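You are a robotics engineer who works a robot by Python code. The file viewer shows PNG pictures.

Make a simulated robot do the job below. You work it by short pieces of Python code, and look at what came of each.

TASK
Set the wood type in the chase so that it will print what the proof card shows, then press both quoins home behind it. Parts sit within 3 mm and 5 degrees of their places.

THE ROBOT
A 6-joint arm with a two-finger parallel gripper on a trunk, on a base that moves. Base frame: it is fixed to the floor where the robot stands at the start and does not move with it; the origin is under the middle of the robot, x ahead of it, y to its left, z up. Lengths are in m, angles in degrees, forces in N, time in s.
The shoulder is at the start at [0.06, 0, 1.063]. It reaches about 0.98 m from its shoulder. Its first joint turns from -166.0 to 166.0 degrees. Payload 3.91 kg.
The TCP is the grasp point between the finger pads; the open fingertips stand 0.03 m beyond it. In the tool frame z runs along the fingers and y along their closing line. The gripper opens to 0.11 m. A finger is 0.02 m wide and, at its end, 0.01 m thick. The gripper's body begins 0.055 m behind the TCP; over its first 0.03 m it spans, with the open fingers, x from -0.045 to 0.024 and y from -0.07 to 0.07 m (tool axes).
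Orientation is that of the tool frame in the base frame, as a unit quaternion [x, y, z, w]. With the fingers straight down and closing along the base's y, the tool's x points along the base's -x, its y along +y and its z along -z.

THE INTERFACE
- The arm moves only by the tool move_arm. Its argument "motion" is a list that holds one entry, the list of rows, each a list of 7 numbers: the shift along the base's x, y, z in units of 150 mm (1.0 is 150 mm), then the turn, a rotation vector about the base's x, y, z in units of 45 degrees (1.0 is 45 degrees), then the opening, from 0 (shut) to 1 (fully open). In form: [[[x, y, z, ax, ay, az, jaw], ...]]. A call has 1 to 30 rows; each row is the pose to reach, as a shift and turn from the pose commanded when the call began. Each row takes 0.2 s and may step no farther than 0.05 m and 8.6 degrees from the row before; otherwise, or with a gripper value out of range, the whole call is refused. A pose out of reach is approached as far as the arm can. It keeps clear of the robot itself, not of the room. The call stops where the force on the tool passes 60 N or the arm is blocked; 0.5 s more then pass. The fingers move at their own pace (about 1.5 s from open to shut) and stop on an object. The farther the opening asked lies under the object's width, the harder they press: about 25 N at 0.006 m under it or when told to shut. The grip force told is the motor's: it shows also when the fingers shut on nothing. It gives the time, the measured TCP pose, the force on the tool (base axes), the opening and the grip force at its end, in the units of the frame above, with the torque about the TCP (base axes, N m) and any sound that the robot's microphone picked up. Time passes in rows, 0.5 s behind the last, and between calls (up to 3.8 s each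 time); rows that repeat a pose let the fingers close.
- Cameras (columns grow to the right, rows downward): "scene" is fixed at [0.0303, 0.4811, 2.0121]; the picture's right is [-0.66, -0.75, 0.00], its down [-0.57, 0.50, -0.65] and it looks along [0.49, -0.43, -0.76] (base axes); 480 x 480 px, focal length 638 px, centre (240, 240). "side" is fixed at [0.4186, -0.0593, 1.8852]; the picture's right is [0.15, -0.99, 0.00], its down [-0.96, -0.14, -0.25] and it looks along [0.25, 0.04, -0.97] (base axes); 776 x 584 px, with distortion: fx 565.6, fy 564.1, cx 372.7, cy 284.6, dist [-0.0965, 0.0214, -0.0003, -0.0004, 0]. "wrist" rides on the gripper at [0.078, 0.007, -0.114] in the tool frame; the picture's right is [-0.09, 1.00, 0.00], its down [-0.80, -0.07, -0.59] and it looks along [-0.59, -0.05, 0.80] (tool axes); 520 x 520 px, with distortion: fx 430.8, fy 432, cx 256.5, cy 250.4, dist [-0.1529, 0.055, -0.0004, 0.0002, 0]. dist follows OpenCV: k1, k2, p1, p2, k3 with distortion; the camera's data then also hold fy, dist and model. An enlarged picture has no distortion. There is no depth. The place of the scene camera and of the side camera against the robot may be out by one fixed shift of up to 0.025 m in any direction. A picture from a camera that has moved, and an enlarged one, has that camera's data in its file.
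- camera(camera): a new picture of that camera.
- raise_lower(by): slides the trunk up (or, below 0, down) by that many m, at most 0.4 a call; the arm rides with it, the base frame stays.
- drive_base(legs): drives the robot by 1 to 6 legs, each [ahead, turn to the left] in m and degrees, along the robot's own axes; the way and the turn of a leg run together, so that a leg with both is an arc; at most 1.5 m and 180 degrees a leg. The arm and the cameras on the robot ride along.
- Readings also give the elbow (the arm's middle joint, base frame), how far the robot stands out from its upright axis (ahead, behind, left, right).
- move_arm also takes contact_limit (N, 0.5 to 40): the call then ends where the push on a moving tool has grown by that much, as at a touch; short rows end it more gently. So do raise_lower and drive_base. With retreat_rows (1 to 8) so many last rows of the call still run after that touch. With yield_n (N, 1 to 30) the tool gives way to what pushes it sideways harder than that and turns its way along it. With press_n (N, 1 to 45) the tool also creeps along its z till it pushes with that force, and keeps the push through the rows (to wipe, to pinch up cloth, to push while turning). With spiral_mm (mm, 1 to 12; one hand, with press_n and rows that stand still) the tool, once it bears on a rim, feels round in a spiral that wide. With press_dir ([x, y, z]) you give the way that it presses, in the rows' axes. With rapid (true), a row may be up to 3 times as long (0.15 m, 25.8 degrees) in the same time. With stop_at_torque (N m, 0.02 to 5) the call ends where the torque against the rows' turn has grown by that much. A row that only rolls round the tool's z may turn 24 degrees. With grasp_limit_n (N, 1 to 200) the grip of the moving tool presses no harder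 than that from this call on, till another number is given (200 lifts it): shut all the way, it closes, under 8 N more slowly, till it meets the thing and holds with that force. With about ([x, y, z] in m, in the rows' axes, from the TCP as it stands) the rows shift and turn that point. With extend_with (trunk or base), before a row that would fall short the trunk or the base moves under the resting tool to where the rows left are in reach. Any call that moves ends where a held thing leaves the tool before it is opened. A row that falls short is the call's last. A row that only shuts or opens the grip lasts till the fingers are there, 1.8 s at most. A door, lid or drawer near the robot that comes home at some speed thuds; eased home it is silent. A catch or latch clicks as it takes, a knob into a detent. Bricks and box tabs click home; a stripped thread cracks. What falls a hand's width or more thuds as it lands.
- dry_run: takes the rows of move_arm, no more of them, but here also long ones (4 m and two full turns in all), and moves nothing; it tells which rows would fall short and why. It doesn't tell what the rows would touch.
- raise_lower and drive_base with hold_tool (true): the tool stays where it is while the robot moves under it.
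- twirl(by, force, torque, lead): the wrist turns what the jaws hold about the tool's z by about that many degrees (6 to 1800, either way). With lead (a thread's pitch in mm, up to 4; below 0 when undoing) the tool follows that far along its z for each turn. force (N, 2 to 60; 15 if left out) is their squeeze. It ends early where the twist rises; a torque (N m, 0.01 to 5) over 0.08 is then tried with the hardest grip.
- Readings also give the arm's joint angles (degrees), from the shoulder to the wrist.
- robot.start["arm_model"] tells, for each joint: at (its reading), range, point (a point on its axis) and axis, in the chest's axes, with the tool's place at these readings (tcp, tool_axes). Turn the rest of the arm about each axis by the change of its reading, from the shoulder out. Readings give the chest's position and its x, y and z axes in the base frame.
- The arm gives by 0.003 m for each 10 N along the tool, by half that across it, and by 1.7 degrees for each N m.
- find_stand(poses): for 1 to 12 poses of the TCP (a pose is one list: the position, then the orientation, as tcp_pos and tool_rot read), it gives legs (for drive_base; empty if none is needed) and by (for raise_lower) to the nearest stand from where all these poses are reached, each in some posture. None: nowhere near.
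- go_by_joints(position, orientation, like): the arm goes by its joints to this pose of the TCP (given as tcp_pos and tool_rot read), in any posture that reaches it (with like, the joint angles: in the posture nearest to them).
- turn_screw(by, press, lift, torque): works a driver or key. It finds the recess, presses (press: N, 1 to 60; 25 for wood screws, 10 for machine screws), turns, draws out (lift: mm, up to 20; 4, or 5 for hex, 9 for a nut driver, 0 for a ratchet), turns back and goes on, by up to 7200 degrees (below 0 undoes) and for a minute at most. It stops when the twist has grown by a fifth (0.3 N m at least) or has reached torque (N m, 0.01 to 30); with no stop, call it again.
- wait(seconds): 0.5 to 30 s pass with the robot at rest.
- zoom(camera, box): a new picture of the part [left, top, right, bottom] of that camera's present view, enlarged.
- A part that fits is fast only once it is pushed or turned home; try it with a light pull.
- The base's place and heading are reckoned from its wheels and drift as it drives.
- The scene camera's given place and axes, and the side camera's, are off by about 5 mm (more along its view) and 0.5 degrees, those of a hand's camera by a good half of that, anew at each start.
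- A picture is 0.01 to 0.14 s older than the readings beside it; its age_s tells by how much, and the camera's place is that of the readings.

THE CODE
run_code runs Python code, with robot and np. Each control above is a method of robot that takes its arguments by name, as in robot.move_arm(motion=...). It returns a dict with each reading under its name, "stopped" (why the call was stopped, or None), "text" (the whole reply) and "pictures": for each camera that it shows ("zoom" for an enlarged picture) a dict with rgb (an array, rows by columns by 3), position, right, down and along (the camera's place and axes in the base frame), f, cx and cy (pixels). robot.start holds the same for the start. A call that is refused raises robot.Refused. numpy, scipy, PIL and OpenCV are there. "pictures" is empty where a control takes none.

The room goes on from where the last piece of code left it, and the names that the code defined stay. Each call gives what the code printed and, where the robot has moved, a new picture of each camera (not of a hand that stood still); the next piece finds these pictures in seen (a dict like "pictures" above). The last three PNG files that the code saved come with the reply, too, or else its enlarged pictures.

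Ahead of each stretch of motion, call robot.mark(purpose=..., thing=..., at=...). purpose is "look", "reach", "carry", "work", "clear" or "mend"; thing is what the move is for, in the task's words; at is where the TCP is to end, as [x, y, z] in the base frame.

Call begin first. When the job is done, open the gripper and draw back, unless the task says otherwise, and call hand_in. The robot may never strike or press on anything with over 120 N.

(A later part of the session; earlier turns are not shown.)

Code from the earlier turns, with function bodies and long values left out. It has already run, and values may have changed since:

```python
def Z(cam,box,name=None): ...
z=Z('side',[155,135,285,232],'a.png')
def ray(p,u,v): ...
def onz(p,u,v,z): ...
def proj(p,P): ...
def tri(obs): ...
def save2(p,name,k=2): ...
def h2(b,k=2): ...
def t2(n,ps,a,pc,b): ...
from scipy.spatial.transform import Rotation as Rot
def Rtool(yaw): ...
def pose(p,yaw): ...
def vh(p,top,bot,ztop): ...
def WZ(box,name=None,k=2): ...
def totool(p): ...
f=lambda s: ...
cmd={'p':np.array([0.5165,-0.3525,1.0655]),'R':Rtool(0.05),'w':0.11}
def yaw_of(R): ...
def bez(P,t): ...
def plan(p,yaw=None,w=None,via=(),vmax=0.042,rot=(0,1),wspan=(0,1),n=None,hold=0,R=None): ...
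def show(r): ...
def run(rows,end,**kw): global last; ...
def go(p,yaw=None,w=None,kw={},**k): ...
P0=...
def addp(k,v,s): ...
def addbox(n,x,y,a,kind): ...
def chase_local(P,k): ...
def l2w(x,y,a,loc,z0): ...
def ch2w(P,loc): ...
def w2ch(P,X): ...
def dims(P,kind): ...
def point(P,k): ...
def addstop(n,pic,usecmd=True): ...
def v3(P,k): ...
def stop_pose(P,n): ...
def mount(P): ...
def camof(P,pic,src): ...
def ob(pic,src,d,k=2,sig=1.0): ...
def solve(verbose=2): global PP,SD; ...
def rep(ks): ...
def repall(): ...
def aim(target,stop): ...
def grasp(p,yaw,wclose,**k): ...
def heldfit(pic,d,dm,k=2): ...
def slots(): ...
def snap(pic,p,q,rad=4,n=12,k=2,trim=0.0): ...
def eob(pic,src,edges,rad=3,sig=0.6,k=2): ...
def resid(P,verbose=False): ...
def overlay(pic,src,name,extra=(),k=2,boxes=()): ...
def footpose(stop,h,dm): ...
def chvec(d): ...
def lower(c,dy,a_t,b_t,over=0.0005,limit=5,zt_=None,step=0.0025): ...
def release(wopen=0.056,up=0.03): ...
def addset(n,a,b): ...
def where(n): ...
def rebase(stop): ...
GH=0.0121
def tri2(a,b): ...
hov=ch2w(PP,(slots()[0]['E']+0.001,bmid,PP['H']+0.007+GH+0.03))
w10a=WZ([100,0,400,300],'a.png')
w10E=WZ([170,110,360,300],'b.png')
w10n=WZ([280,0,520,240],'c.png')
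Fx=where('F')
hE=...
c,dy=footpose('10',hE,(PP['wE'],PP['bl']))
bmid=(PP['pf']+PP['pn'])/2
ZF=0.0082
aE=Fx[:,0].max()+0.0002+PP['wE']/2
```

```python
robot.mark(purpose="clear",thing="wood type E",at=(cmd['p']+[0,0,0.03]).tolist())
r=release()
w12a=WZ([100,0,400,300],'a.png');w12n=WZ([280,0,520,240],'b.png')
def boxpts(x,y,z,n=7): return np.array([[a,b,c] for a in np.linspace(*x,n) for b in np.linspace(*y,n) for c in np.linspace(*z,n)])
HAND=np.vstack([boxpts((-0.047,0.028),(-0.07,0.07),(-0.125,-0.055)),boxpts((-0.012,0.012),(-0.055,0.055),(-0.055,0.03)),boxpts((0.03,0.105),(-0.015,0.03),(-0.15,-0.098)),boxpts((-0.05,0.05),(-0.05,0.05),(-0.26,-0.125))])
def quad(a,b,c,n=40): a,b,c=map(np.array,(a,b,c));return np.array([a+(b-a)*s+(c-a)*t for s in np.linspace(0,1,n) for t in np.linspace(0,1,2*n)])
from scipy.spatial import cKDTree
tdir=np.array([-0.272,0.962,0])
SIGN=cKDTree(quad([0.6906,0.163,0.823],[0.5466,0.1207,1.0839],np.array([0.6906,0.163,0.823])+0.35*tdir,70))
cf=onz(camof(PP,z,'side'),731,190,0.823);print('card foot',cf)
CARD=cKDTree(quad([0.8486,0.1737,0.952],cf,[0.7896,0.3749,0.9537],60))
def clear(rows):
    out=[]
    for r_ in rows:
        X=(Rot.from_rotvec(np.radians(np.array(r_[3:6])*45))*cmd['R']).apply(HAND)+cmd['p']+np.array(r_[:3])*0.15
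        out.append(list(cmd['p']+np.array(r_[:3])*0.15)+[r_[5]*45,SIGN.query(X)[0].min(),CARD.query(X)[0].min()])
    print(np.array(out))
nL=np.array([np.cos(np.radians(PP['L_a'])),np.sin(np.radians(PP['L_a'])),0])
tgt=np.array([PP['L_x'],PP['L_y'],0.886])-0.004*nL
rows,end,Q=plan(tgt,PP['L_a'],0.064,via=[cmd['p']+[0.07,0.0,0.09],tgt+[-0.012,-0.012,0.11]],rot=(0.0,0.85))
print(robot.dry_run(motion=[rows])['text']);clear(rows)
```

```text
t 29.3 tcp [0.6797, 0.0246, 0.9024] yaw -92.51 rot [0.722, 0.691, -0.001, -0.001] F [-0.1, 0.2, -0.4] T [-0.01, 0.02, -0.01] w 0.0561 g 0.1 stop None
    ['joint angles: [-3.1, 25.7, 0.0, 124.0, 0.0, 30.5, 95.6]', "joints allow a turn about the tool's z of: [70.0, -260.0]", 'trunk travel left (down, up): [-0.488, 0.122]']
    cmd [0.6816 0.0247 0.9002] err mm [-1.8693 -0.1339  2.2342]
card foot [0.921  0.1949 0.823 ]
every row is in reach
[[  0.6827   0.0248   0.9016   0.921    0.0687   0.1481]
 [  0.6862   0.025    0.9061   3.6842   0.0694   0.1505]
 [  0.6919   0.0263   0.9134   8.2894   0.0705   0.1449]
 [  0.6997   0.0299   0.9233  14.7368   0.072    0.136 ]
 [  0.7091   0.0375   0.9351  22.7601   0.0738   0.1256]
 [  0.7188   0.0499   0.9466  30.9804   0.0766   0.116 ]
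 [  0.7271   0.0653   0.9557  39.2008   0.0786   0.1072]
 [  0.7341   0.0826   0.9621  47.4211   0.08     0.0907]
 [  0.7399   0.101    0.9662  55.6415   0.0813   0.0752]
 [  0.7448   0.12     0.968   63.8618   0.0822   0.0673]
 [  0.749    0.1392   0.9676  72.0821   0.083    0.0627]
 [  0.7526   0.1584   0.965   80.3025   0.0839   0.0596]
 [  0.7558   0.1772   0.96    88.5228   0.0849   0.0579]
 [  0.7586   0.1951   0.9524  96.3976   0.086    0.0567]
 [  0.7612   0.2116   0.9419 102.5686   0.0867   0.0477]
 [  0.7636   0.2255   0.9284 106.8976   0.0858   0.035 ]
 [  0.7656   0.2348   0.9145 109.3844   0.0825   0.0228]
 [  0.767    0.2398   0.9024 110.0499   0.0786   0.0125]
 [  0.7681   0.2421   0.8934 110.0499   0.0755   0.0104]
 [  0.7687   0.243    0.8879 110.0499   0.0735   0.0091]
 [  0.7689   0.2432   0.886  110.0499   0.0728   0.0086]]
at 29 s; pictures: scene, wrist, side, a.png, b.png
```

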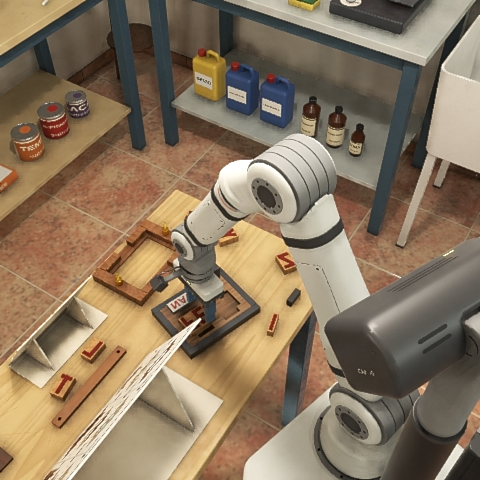

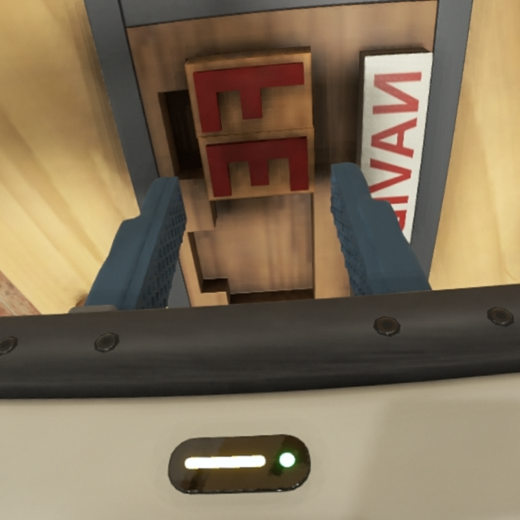

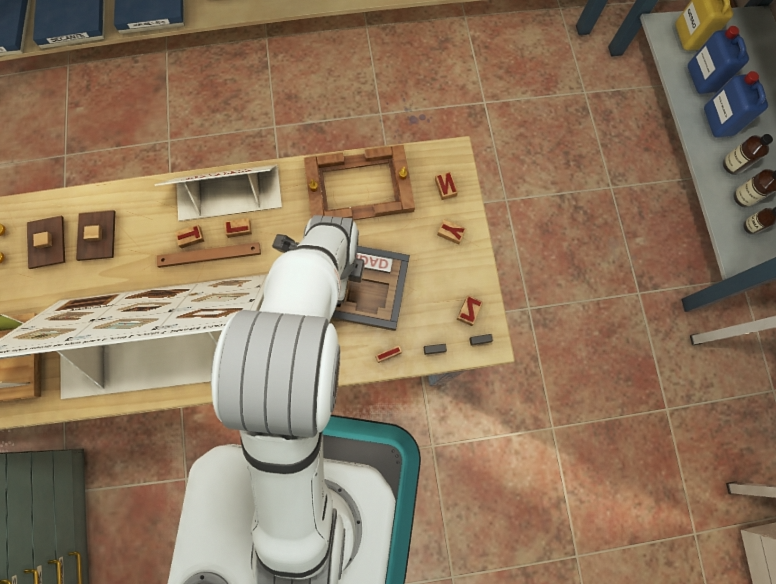

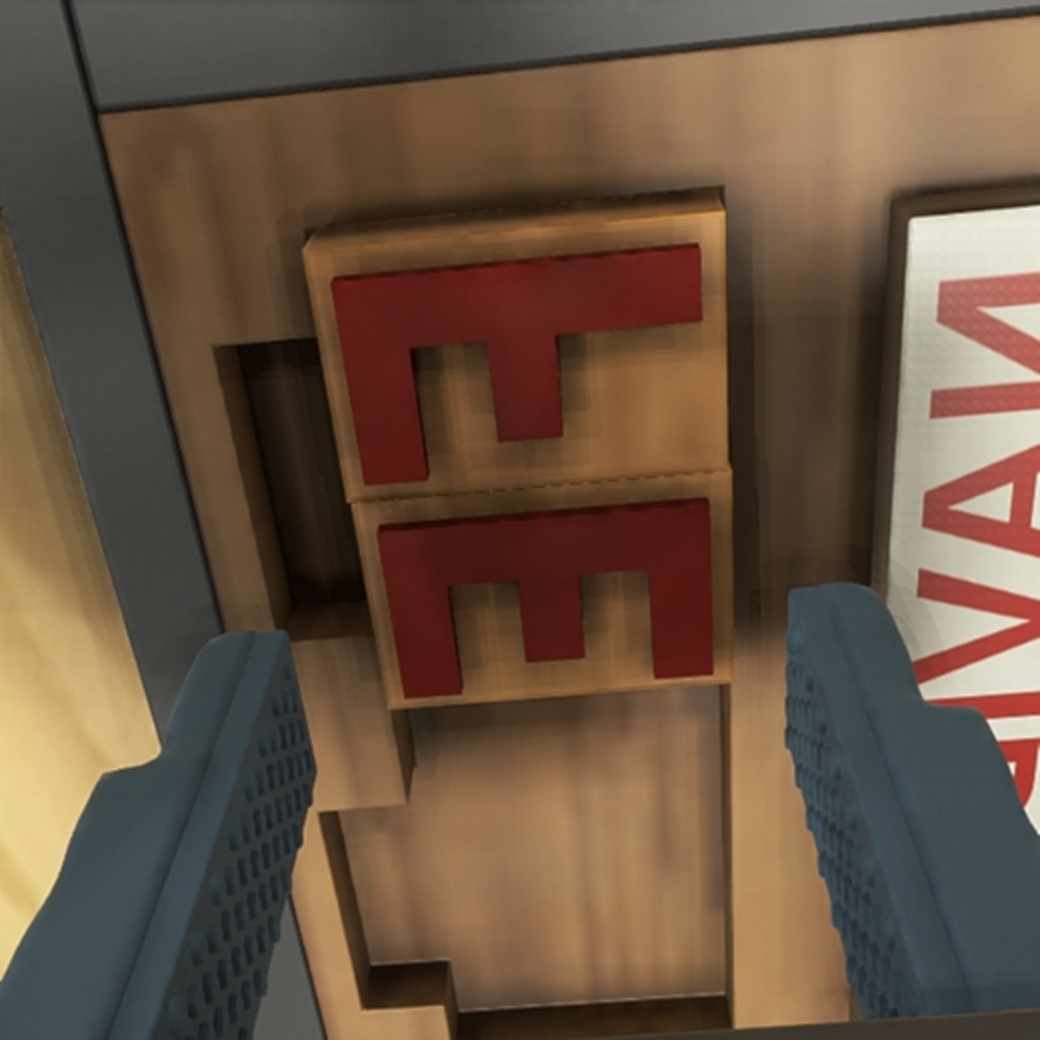

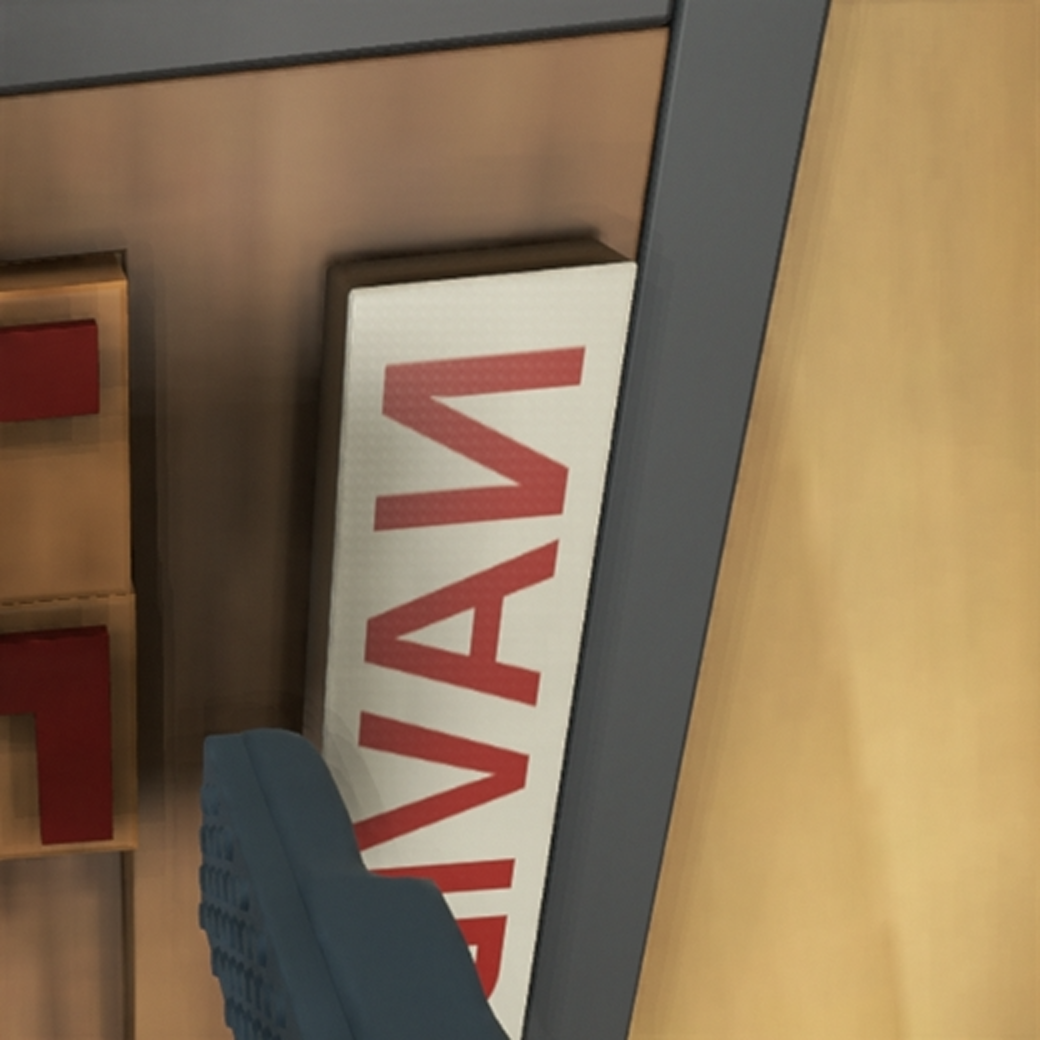

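```python
addset('E',aE,bmid);addstop('12',w12a,False)
# set E/L/I boxes use angle ch_a+90: corner 1=(far side? see where()) 
for i in(1,2,3,4): print(i,w2ch(P0,point(P0,f'sE{i}'))*1000)
ob(w12a,'12',{'sF4':(303,250),'sF1':(726,209),'pFL':(724,185),'q1L':(213,345),'nNL':(909,218),'mR':(406,804),'q2Rt':(444,1006),'q2R':(361,1009),'q2L':(318,812),
  'sE1':(351,504),'sE2':(733,470),'sE3':(732,683),'sE4':(390,709),'pFR_':(726,995),'pNR_':(459,1011)})
ob(w12n,'12',{'nNL':(349,290),'nFL':(637,262),'pFL':(127,249)})
eob(w12n,'12',{('FL','FR'):((827,20),(631,1020)),('nFL','nFR'):((634,285),(524,1020))})
eob(w12a,'12',{('NL','NR'):((5,225),(152,715)),('q1L','q1R'):((217,365),(270,610)),('pFL','pFR'):((730,700),(734,1010))})
```

```text
1 [-36.6897 -37.9987  26.3426]
2 [-36.6897   9.9448  26.3426]
3 [-6.8491  9.9448 26.3426]
4 [ -6.8491 -37.9987  26.3426]
at 29 s; pictures: none, as the robot has not moved
```

```python
solve();where('F');Ex=where('E');rep(['pl','wE','wL','L_x','L_y','L_a']);rebase('12')
tgt=np.array([PP['L_x'],PP['L_y'],0.90])-0.004*nL
robot.mark(purpose="reach",thing="wood type L",at=[tgt[0],tgt[1],0.862])
r=go(tgt,PP['L_a'],0.064,via=[cmd['p']+[0.07,0.0,0.08],tgt+[-0.012,-0.012,0.09]],rot=(0.0,0.9))
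w13=WZ([160,90,380,310],'a.png');cK2=Z('scene',[20,250,140,370]);save2(cK2,'b.png');sK2=Z('side',[150,110,330,245],'c.png')
```

```text
cost 135.9 n 750
side {'q2R': (-2.1, -0.7)}
1 {'Qb1': (2.0, 0.1)}
3 {'FR_': (-0.1, 3.0)}
6 {'mL_': (1.6, -2.8)}
edge 5 pFL_ pFR_ [1.4064 0.7208]
edge 6 pFL_ pFR_ [1.6923 0.8096]
F a -66.83..-36.92 b -37.88..10.09 top 26.98 yaw 0.04
E a -36.64..-6.73 b -37.48..10.48 top 26.34 yaw -0.04
pl=135.57±0.27  wE=29.88±0.17  wL=27.61±0.24  L_x=772.64±0.49  L_y=244.47±0.57  L_a=17.48±0.24
t 34.1 tcp [0.7697, 0.2443, 0.8986] yaw 17.49 rot [-0.152, 0.988, -0.001, -0.002] F [0.7, -0.4, 0.5] T [0.03, -0.02, -0.02] w 0.0644 g 0.1 stop None
    ['joint angles: [-25.3, 40.0, 0.0, 96.1, -0.1, 44.0, 7.9]', "joints allow a turn about the tool's z of: [160.0, -180.0]", 'trunk travel left (down, up): [-0.488, 0.122]']
    cmd [0.7688 0.2433 0.9   ] err mm [ 0.8704  1.0309 -1.4   ]
at 34 s; pictures: scene, wrist, side, a.png, b.png, c.png
```

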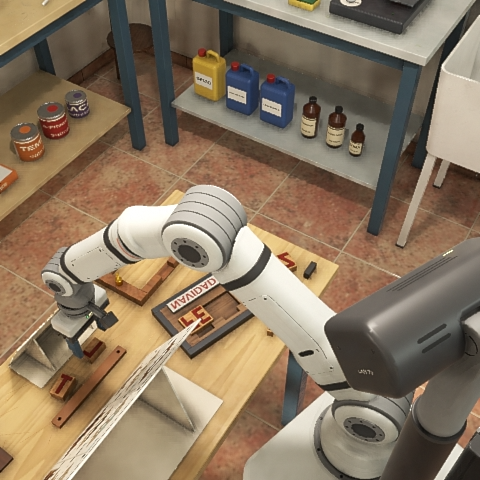

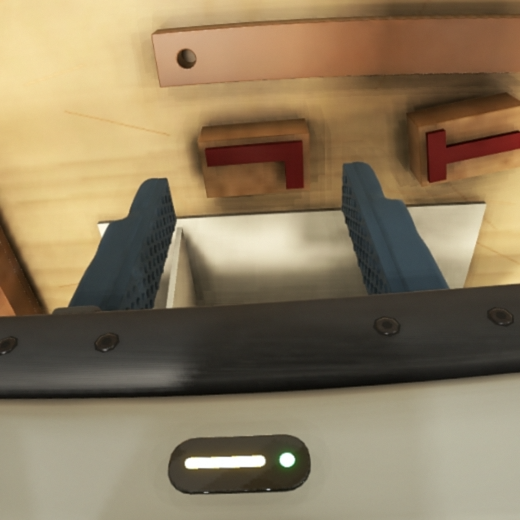

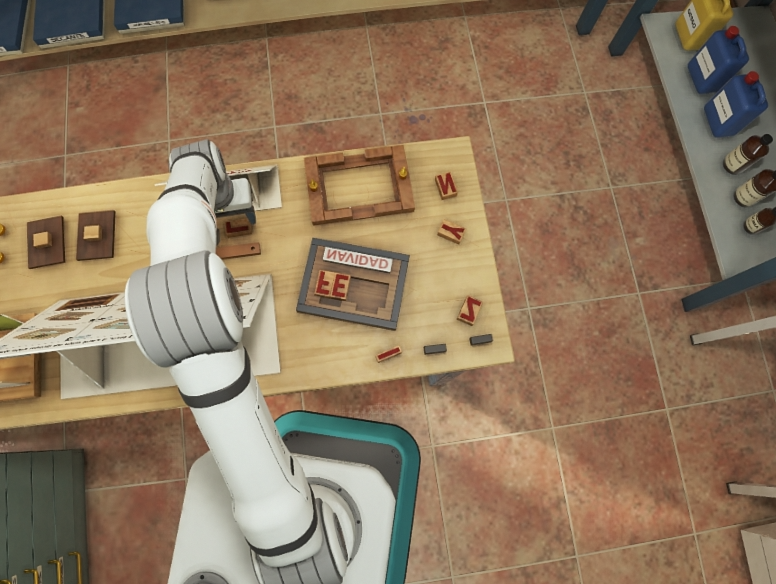

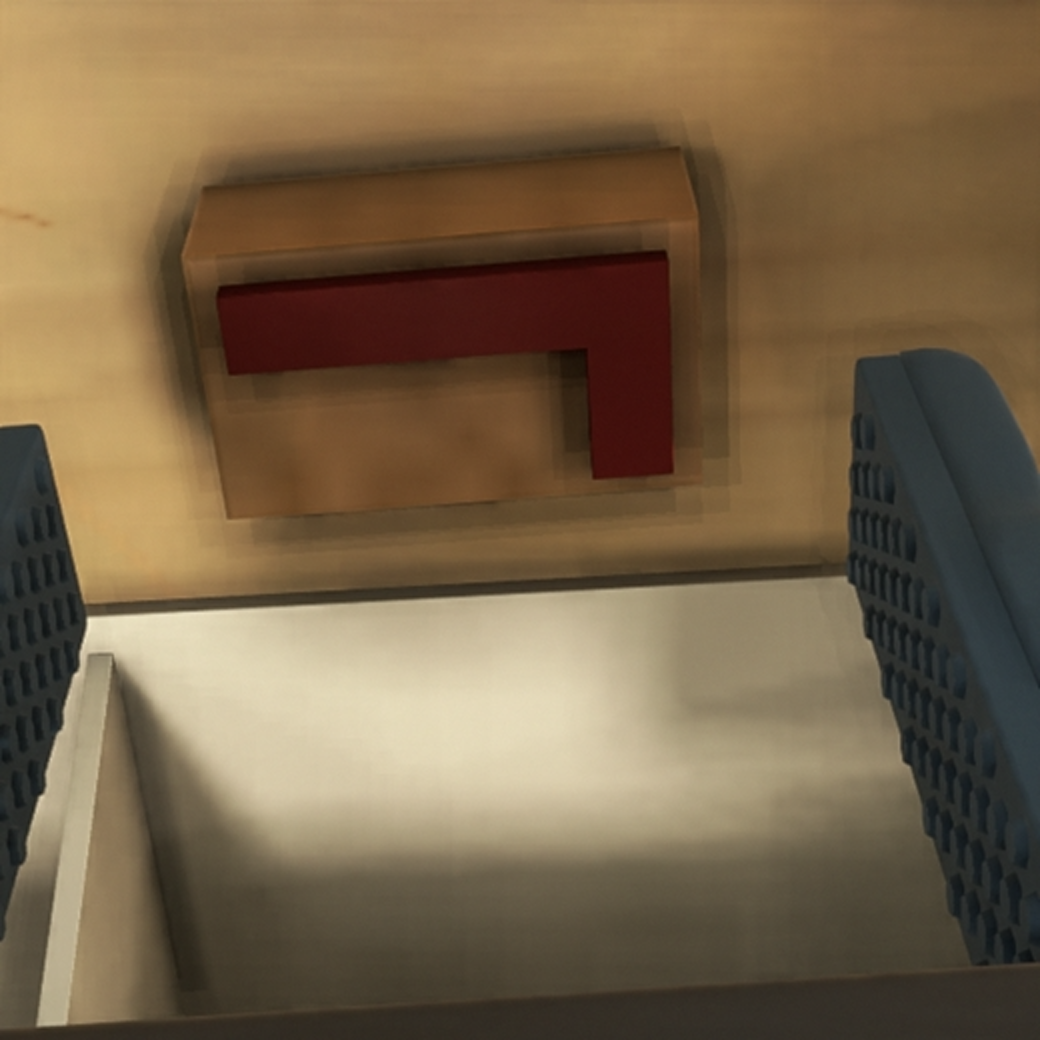

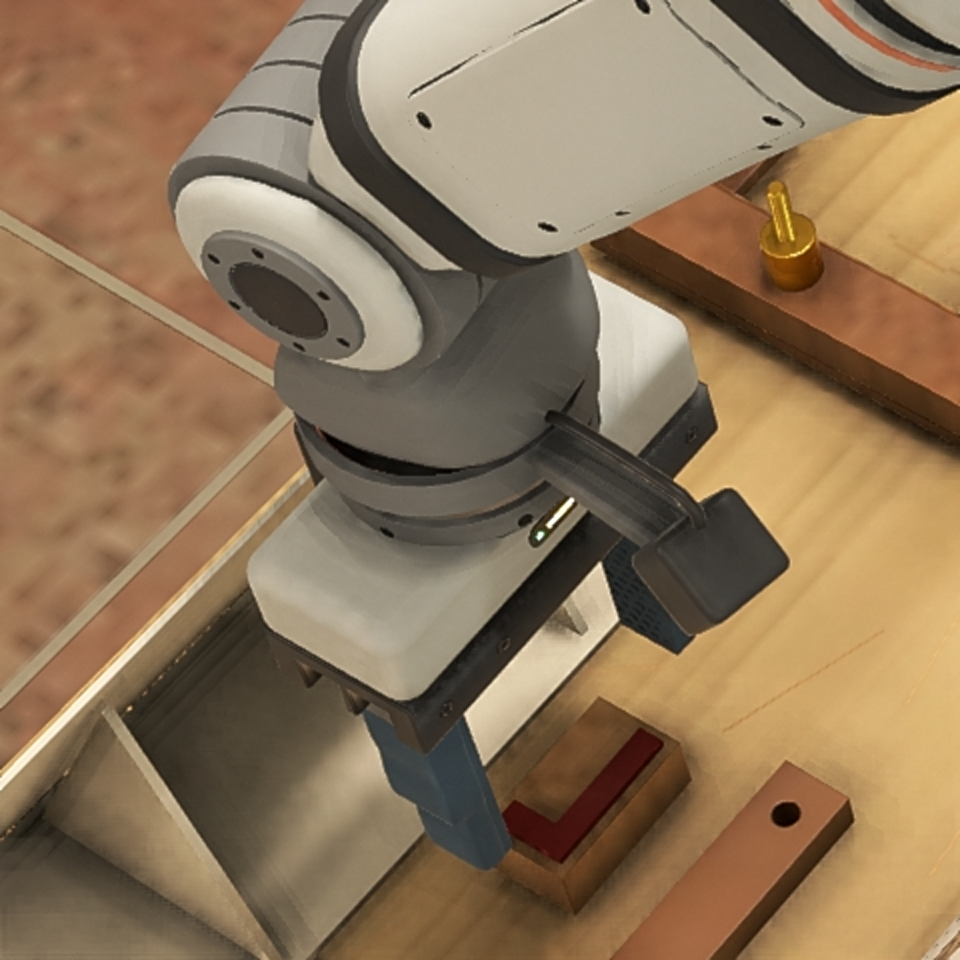

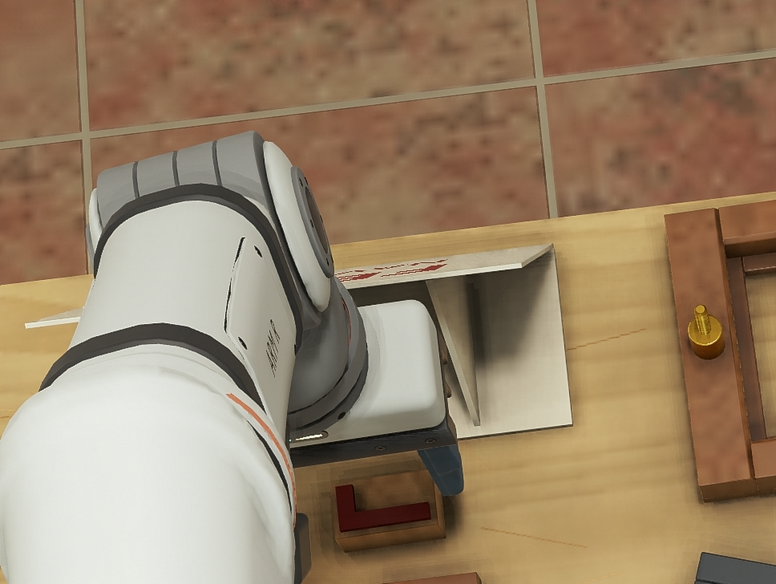

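```python
addstop('13',w13,False)
ob(w13,'13',{'L3':(182,259),'L4':(698,217),'L1':(702,483),'L2':(228,519),'L3_':(204,187),'L4_':(680,147)})
solve();rep(['wL','bl','bh','zt','L_x','L_y','L_a'])
h=heldfit(w13,{'A':(182,259),'B':(698,217),'C':(702,483),'D':(228,519),'A_':(204,187),'B_':(680,147)},(PP['wL'],PP['bl'],PP['bh']))
p,Rt=stop_pose(PP,'13');m=Rt.inv().apply(np.array([PP['L_x'],PP['L_y'],PP['zt']])-p);print('model foot in tool',m*1000,yaw_of(Rt))
assert np.abs(m-h[:3]).max()<0.001
rebase('13')
tgt=np.array([PP['L_x'],PP['L_y'],PP['zt']+GH+0.03])-0.0025*nL
robot.mark(purpose="reach",thing="wood type L",at=tgt.tolist())
r=grasp(tgt,yaw_of(cmd['R'])+PP['L_a']-yaw_of(Rt),0.040)
w14=WZ([170,110,360,300],'a.png')
```

```text
cost 137.6 n 774
side {'q2R': (-2.1, -0.7)}
1 {'Qb1': (2.0, 0.1)}
3 {'FR_': (-0.1, 2.9)}
6 {'mL_': (1.6, -2.8)}
edge 5 pFL_ pFR_ [1.4067 0.7204]
edge 6 pFL_ pFR_ [1.6923 0.8092]
wL=27.61±0.16  bl=47.93±0.09  bh=18.48±0.16  zt=820.05±0.60  L_x=772.65±0.43  L_y=244.47±0.46  L_a=17.44±0.16
held foot centre mm [-3.5859 -0.6863 79.4047] rot [-0.171   0.1025  0.0696] res 0.38
model foot in tool [-3.5375 -0.7044 79.1051] 17.543848933123762
t 36.9 tcp [0.7704, 0.2427, 0.8632] yaw 17.49 rot [-0.152, 0.988, -0.001, -0.002] F [-0.2, -0.4, 0.0] T [-0.07, 0.06, -0.02] w 0.047 g 24.0 stop None
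    ['mean force: [-0.01, -0.17, 0.48]', 'joint angles: [-25.2, 43.6, 0.0, 96.4, -0.1, 40.2, 7.8]', "joints allow a turn about the tool's z of: [160.0, -180.0]", 'trunk travel left (down, up): [-0.488, 0.122]']
    cmd [0.7703 0.2437 0.8621] err mm [ 0.1394 -1.016   1.0532]
at 37 s; pictures: scene, wrist, side, a.png
```

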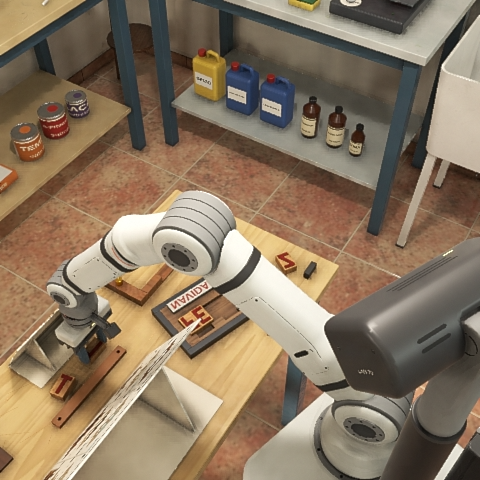

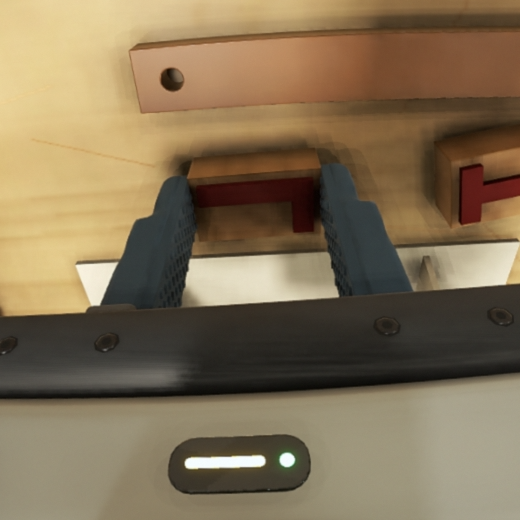

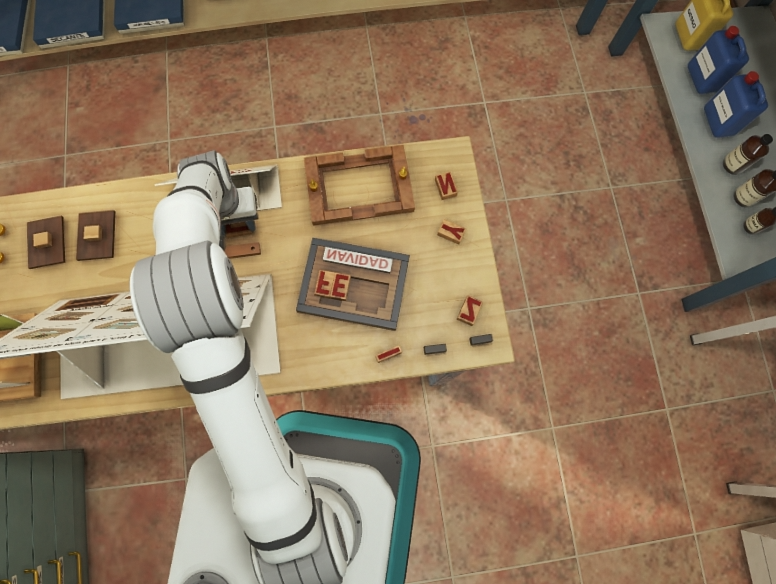

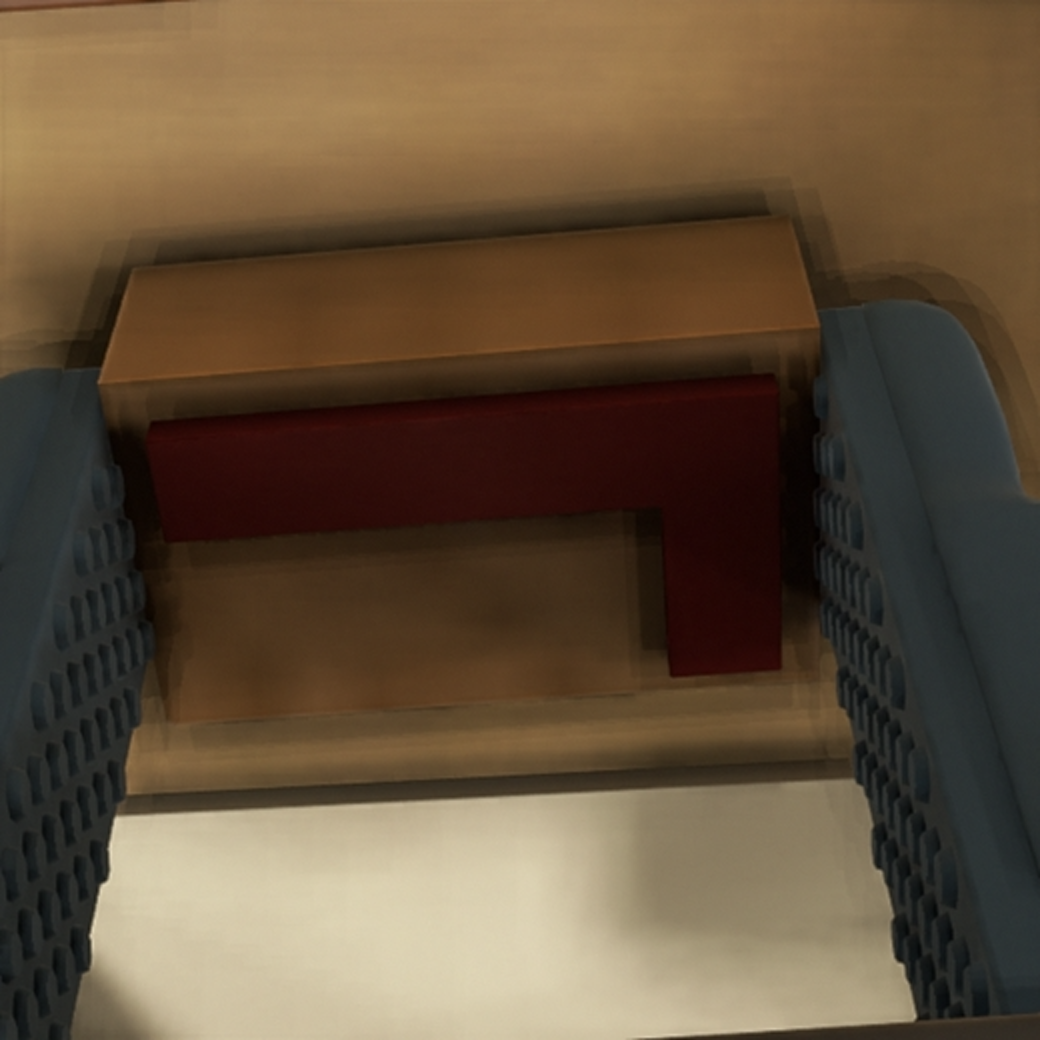

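```python
hL=heldfit(w14,{'A':(99,385),'B':(819,326),'C':(819,679),'D':(169,724),'A_':(133,269),'B_':(790,215)},(PP['wL'],PP['bl'],PP['bh']))
Ex=where('E');aL=Ex[:,0].max()+0.0002+PP['wL']/2
def hover_for(h,a,b,zfoot,yaw): return ch2w(PP,(a,b,zfoot))-Rtool(yaw).apply(h[:3])
hov=hover_for(hL,aL+0.0005,bmid+0.0008,PP['H']+0.013,PP['ch_a']-90)
rows,end,Q=plan(hov,PP['ch_a']-90,via=[cmd['p']+[-0.008,0,0.14],hov+[0.02,0,0.08]],rot=(0.2,0.95),vmax=0.036)
print(robot.dry_run(motion=[rows])['text']);clear(rows)
```

```text
held foot centre mm [-2.6872 -0.019  42.5442] rot [-0.2769 -0.3036 -0.1257] res 1.21
E a -36.66..-6.76 b -37.47..10.48 top 26.44 yaw -0.04
every row is in reach
[[   0.7702    0.2437    0.8637   -0.        0.0629    0.0075]
 [   0.7699    0.2435    0.8685   -0.        0.065     0.0094]
 [   0.7692    0.2428    0.8764   -0.        0.0682    0.0089]
 [   0.7681    0.2407    0.8872   -0.        0.0722    0.0103]
 [   0.7661    0.2362    0.9006   -0.0361    0.0761    0.0138]
 [   0.763     0.2277    0.9156   -1.3002    0.0795    0.0262]
 [   0.7589    0.2154    0.9294   -4.37      0.0797    0.0391]
 [   0.7542    0.2005    0.9404   -9.2457    0.0774    0.0501]
 [   0.7491    0.1841    0.9487  -15.9271    0.0739    0.0587]
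 [   0.7438    0.1668    0.9546  -23.9719    0.0707    0.0653]
 [   0.7384    0.1489    0.9583  -32.098     0.0679    0.071 ]
 [   0.7329    0.1307    0.9603  -40.2241    0.0658    0.0761]
 [   0.7273    0.1125    0.9605  -48.3501    0.0643    0.0819]
 [   0.7216    0.0944    0.9592  -56.4762    0.0635    0.0942]
 [   0.7158    0.0764    0.9564  -64.6023    0.0631    0.1088]
 [   0.7099    0.0589    0.9519  -72.7283    0.0637    0.1224]
 [   0.7039    0.0419    0.9456  -80.8544    0.0655    0.1304]
 [   0.6978    0.0259    0.9372  -88.9805    0.0686    0.1419]
 [   0.6921    0.0128    0.9272  -96.6641    0.0725    0.155 ]
 [   0.6874    0.004     0.9169 -102.6233    0.0753    0.1657]
 [   0.684    -0.0008    0.9076 -106.7766    0.0765    0.1615]
 [   0.6817   -0.0027    0.9002 -109.1241    0.076     0.1589]
 [   0.6804   -0.0032    0.8956 -109.702     0.0744    0.1582]
 [   0.6801   -0.0032    0.8941 -109.702     0.0736    0.1581]]
at 37 s; pictures: scene, wrist, side
```

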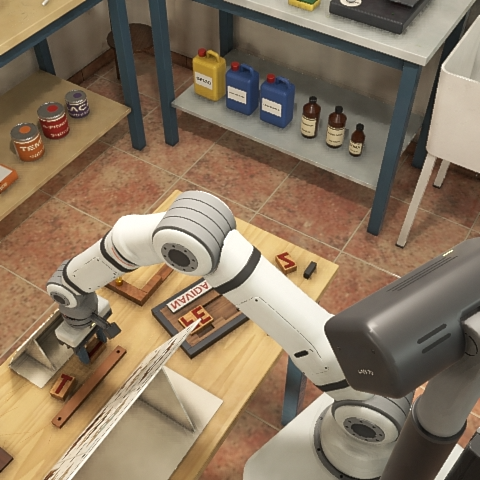

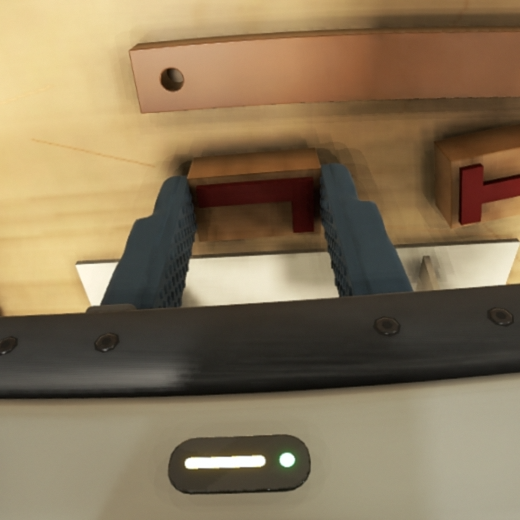

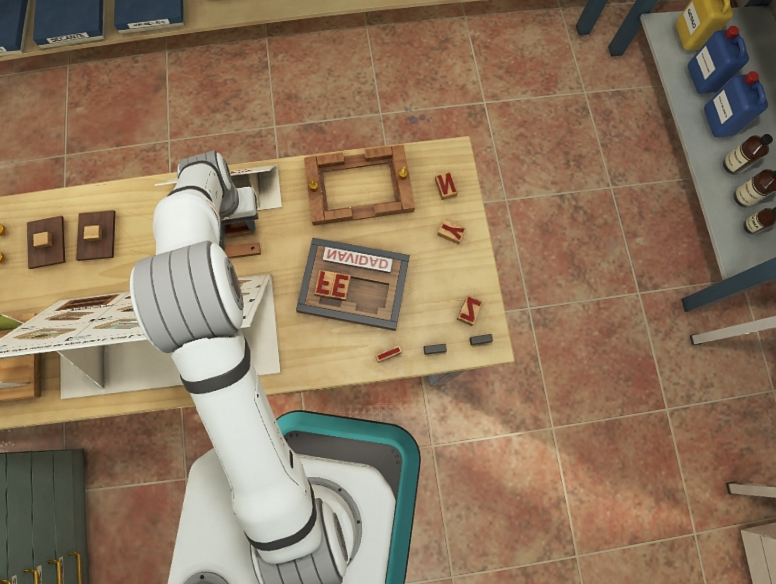

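```python
robot.mark(purpose="carry",thing="wood type L",at=(hov-[0,0,0.024]).tolist())
r=run(rows,end)
w15a=WZ([100,0,400,300],'a.png');w15L=WZ([170,110,360,300],'b.png');w15n=WZ([280,0,520,240],'c.png')
```

```text
t 42.0 tcp [0.6808, -0.0056, 0.8937] yaw -92.27 rot [0.721, 0.693, 0.001, -0.001] F [0.2, -0.2, -0.8] T [0.04, 0.02, 0.02] w 0.047 g 24.3 stop None
    ['joint angles: [0.8, 26.5, 0.0, 124.5, 0.2, 29.0, 91.4]', "joints allow a turn about the tool's z of: [80.0, -260.0]", 'trunk travel left (down, up): [-0.488, 0.122]']
    cmd [ 0.6801 -0.0032  0.8941] err mm [ 0.7428 -2.367  -0.3868]
at 42 s; pictures: scene, wrist, side, a.png, b.png, c.png
```

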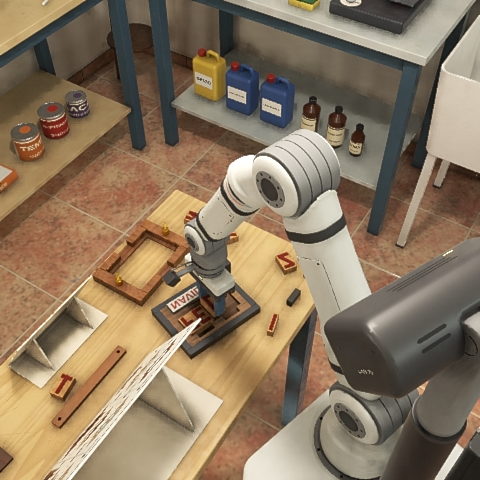

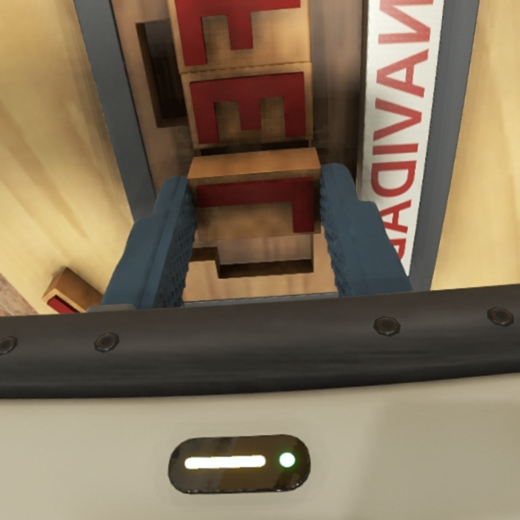

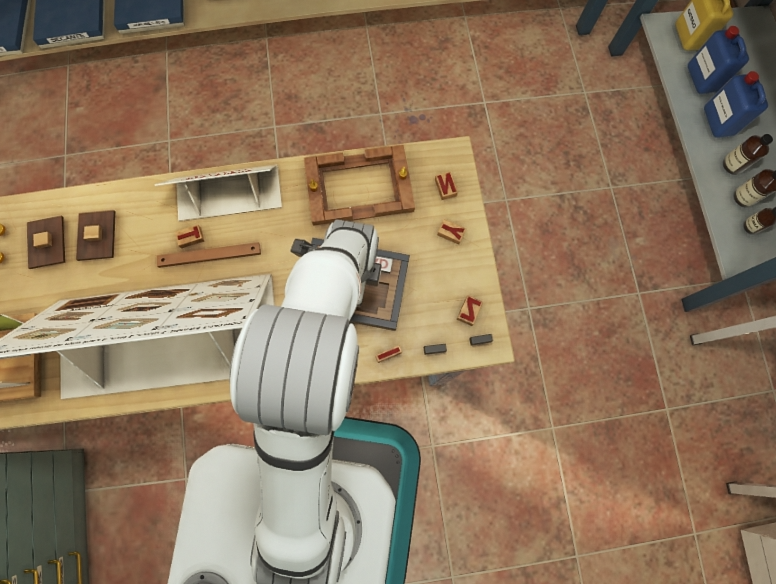

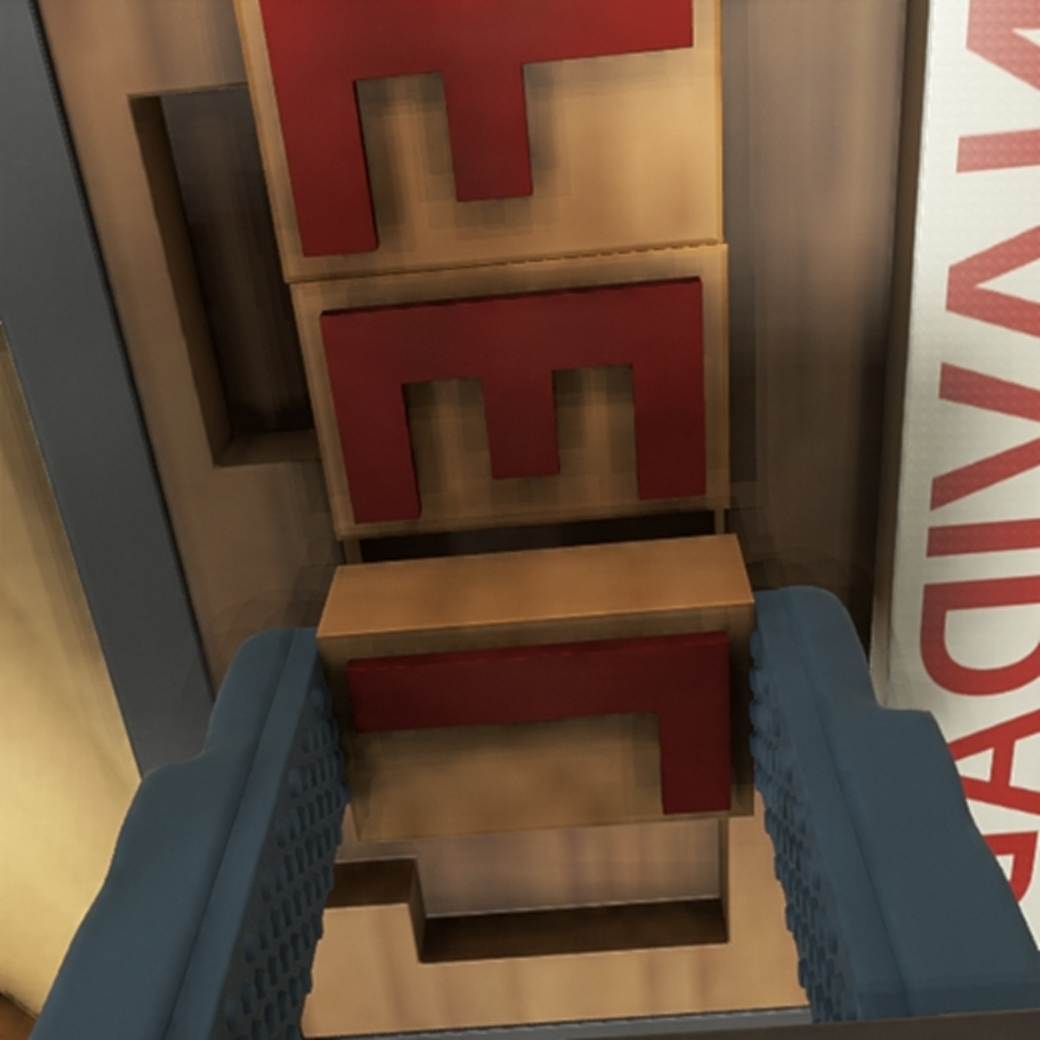

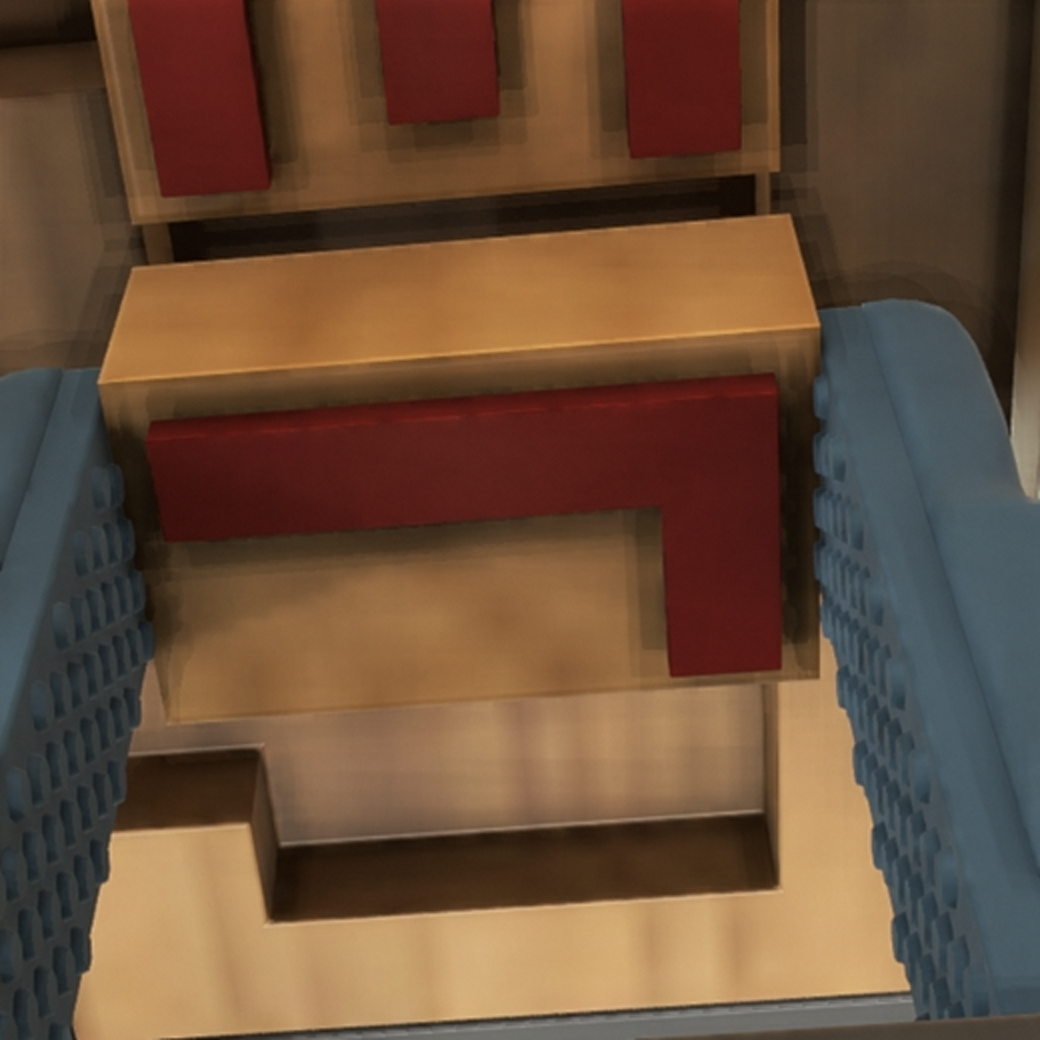

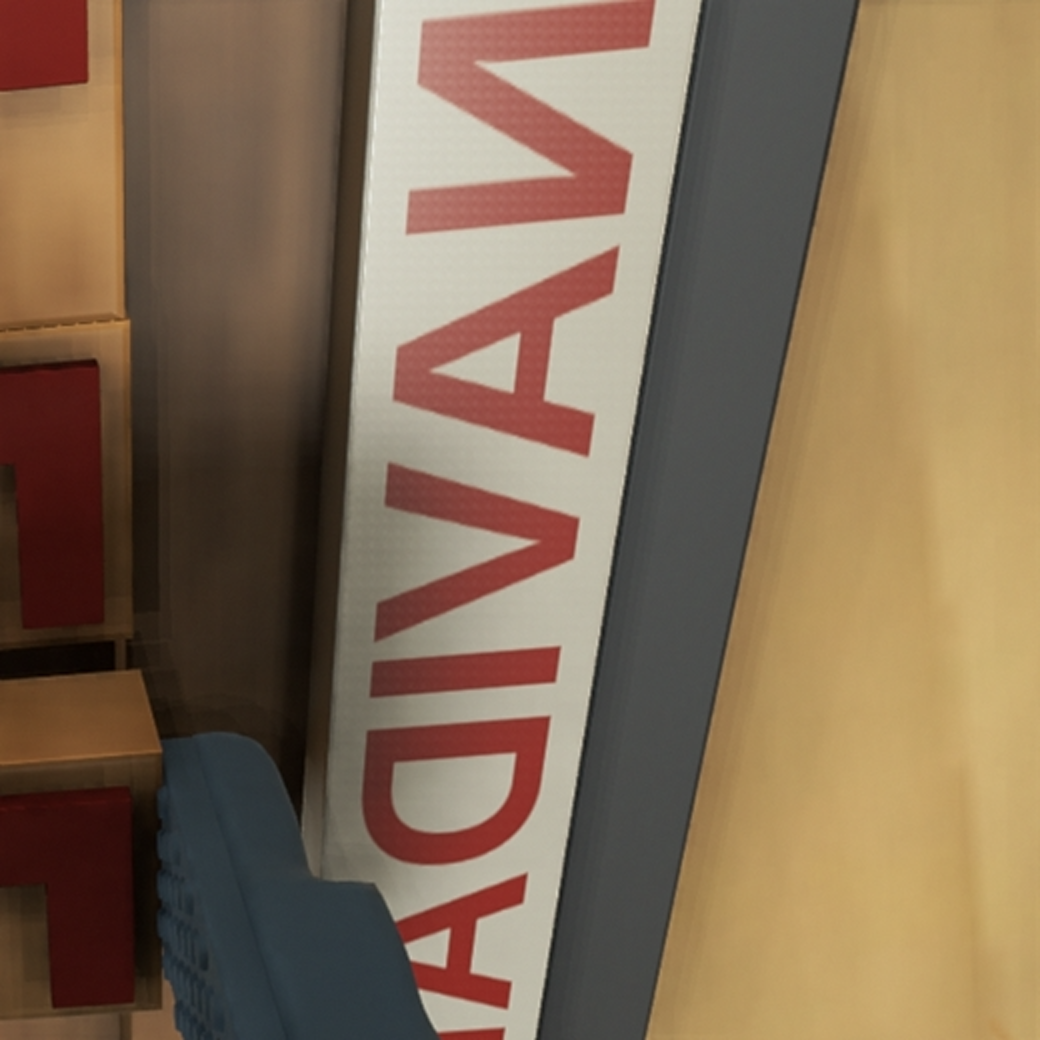

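```python
addstop('15',w15a,False)
ob(w15a,'15',{'q1L':(128,95),'q1R':(214,466),'sE1':(289,284),'sE2':(728,244),'sE3':(730,507),'sE4':(337,541)})
ob(w15L,'15',{'sE3':(780,171),'sE4':(133,224),'pFR':(780,888),'pNR':(268,923),'q2Rt':(249,823),'pFR_':(765,811),'pNR_':(279,846),'q2Rt_':(262,746)})
eob(w15n,'15',{('FL','FR'):((855,20),(648,1020)),('nFL','nFR'):((698,20),(539,1020))})
eob(w15a,'15',{('NL','NR'):((5,335),(133,755)),('q1L','q1R'):((132,115),(210,450))})
solve();repall();where('F');Ex=where('E')
hL=heldfit(w15L,{'A':(98,385),'B':(819,324),'C':(819,678),'D':(169,724),'A_':(133,268),'B_':(790,213)},(PP['wL'],PP['bl'],PP['bh']))
c,dy=footpose('15',hL,(PP['wL'],PP['bl']))
```

```text
cost 144.1 n 822
side {'q2R': (-2.1, -0.7), 'mL': (-0.3, -2.0)}
1 {'Qb1': (2.0, 0.1)}
3 {'FR_': (-0.0, 2.9)}
6 {'mL_': (1.6, -2.7)}
edge 5 pFL_ pFR_ [1.4685 0.7593]
edge 6 pFL_ pFR_ [1.7632 0.858 ]
zt=820.33±0.56  ch_x=693.43±0.26  ch_y=1.13±0.25  ch_a=-2.32±0.06  L=191.09±0.30  W=147.24±0.23  H=18.47±0.21  pl=135.57±0.24  pf=10.58±0.05  pn=-38.59±0.08  qo=55.49±0.11  qi=14.50±0.08  qb=-52.65±0.09  pd=12.38±0.17  nl=129.44±0.22  nf=55.76±0.12  nn=30.02±0.11  nh=11.24±0.17  bl=47.92±0.09  bh=18.47±0.16  ql=39.57±0.14  qw=13.78±0.13  qh=20.04±0.27  fhw=9.60±0.10  fe=0.58±0.19
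wF=29.87±0.09  wE=29.84±0.13  wL=27.61±0.16  wI=13.58±0.21  wZ=31.71±0.20
mount_t0=1.26±0.30  mount_t1=0.25±0.21  mount_t2=-1.19±0.49  mount_r0=0.22±0.06  mount_r1=-0.01±0.06  mount_r2=0.03±0.06  shift_t0=9.22±4.76  shift_t1=-10.75±4.57  shift_t2=-6.90±4.44  cb0=0.82±0.42  cb1=0.09±0.45  cb2=-0.97±0.42
F a -66.83..-36.94 b -37.86..10.08 top 27.03 yaw 0.04
E a -36.81..-6.90 b -37.47..10.49 top 26.73 yaw -0.08
held foot centre mm [-2.4036  0.0048 42.1833] rot [-0.3298 -0.2722 -0.2439] res 1.3
foot corners in chase mm
 [[ -5.2726 -37.2493  31.0625]
 [ -5.4534  10.6657  31.4046]
 [ 22.1516  10.7696  31.4476]
 [ 22.3324 -37.1454  31.1055]] 
 centre [  8.4395 -13.2399  31.255 ] yaw off 0.22 | pocket a ±67.78 b -38.59..10.58 rim 18.47 floor 6.09
at 42 s; pictures: none, as the robot has not moved
```

```python
aL=Ex[:,0].max()+0.00025+PP['wL']/2
r=lower(c,0.1,aL,bmid,zt_=ZF,over=0.0007)
w16a=WZ([100,0,400,300],'a.png')
```

```text
lat mm [-0.7343  1.317   0.    ] dz 23.75504367787746 rows 10
t 44.4 tcp [0.6803, -0.0028, 0.8709] yaw -92.27 rot [0.721, 0.693, 0.001, -0.001] F [0.3, 0.8, 0.0] T [0.02, 0.03, -0.02] w 0.047 g 24.2 stop None
    ['joint angles: [0.7, 29.4, 0.0, 124.8, 0.3, 25.7, 91.5]', "joints allow a turn about the tool's z of: [80.0, -260.0]", 'trunk travel left (down, up): [-0.488, 0.122]']
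    cmd [ 0.6793 -0.0019  0.8703] err mm [ 0.9771 -0.8839  0.5683]
at 44 s; pictures: scene, wrist, side, a.png
```

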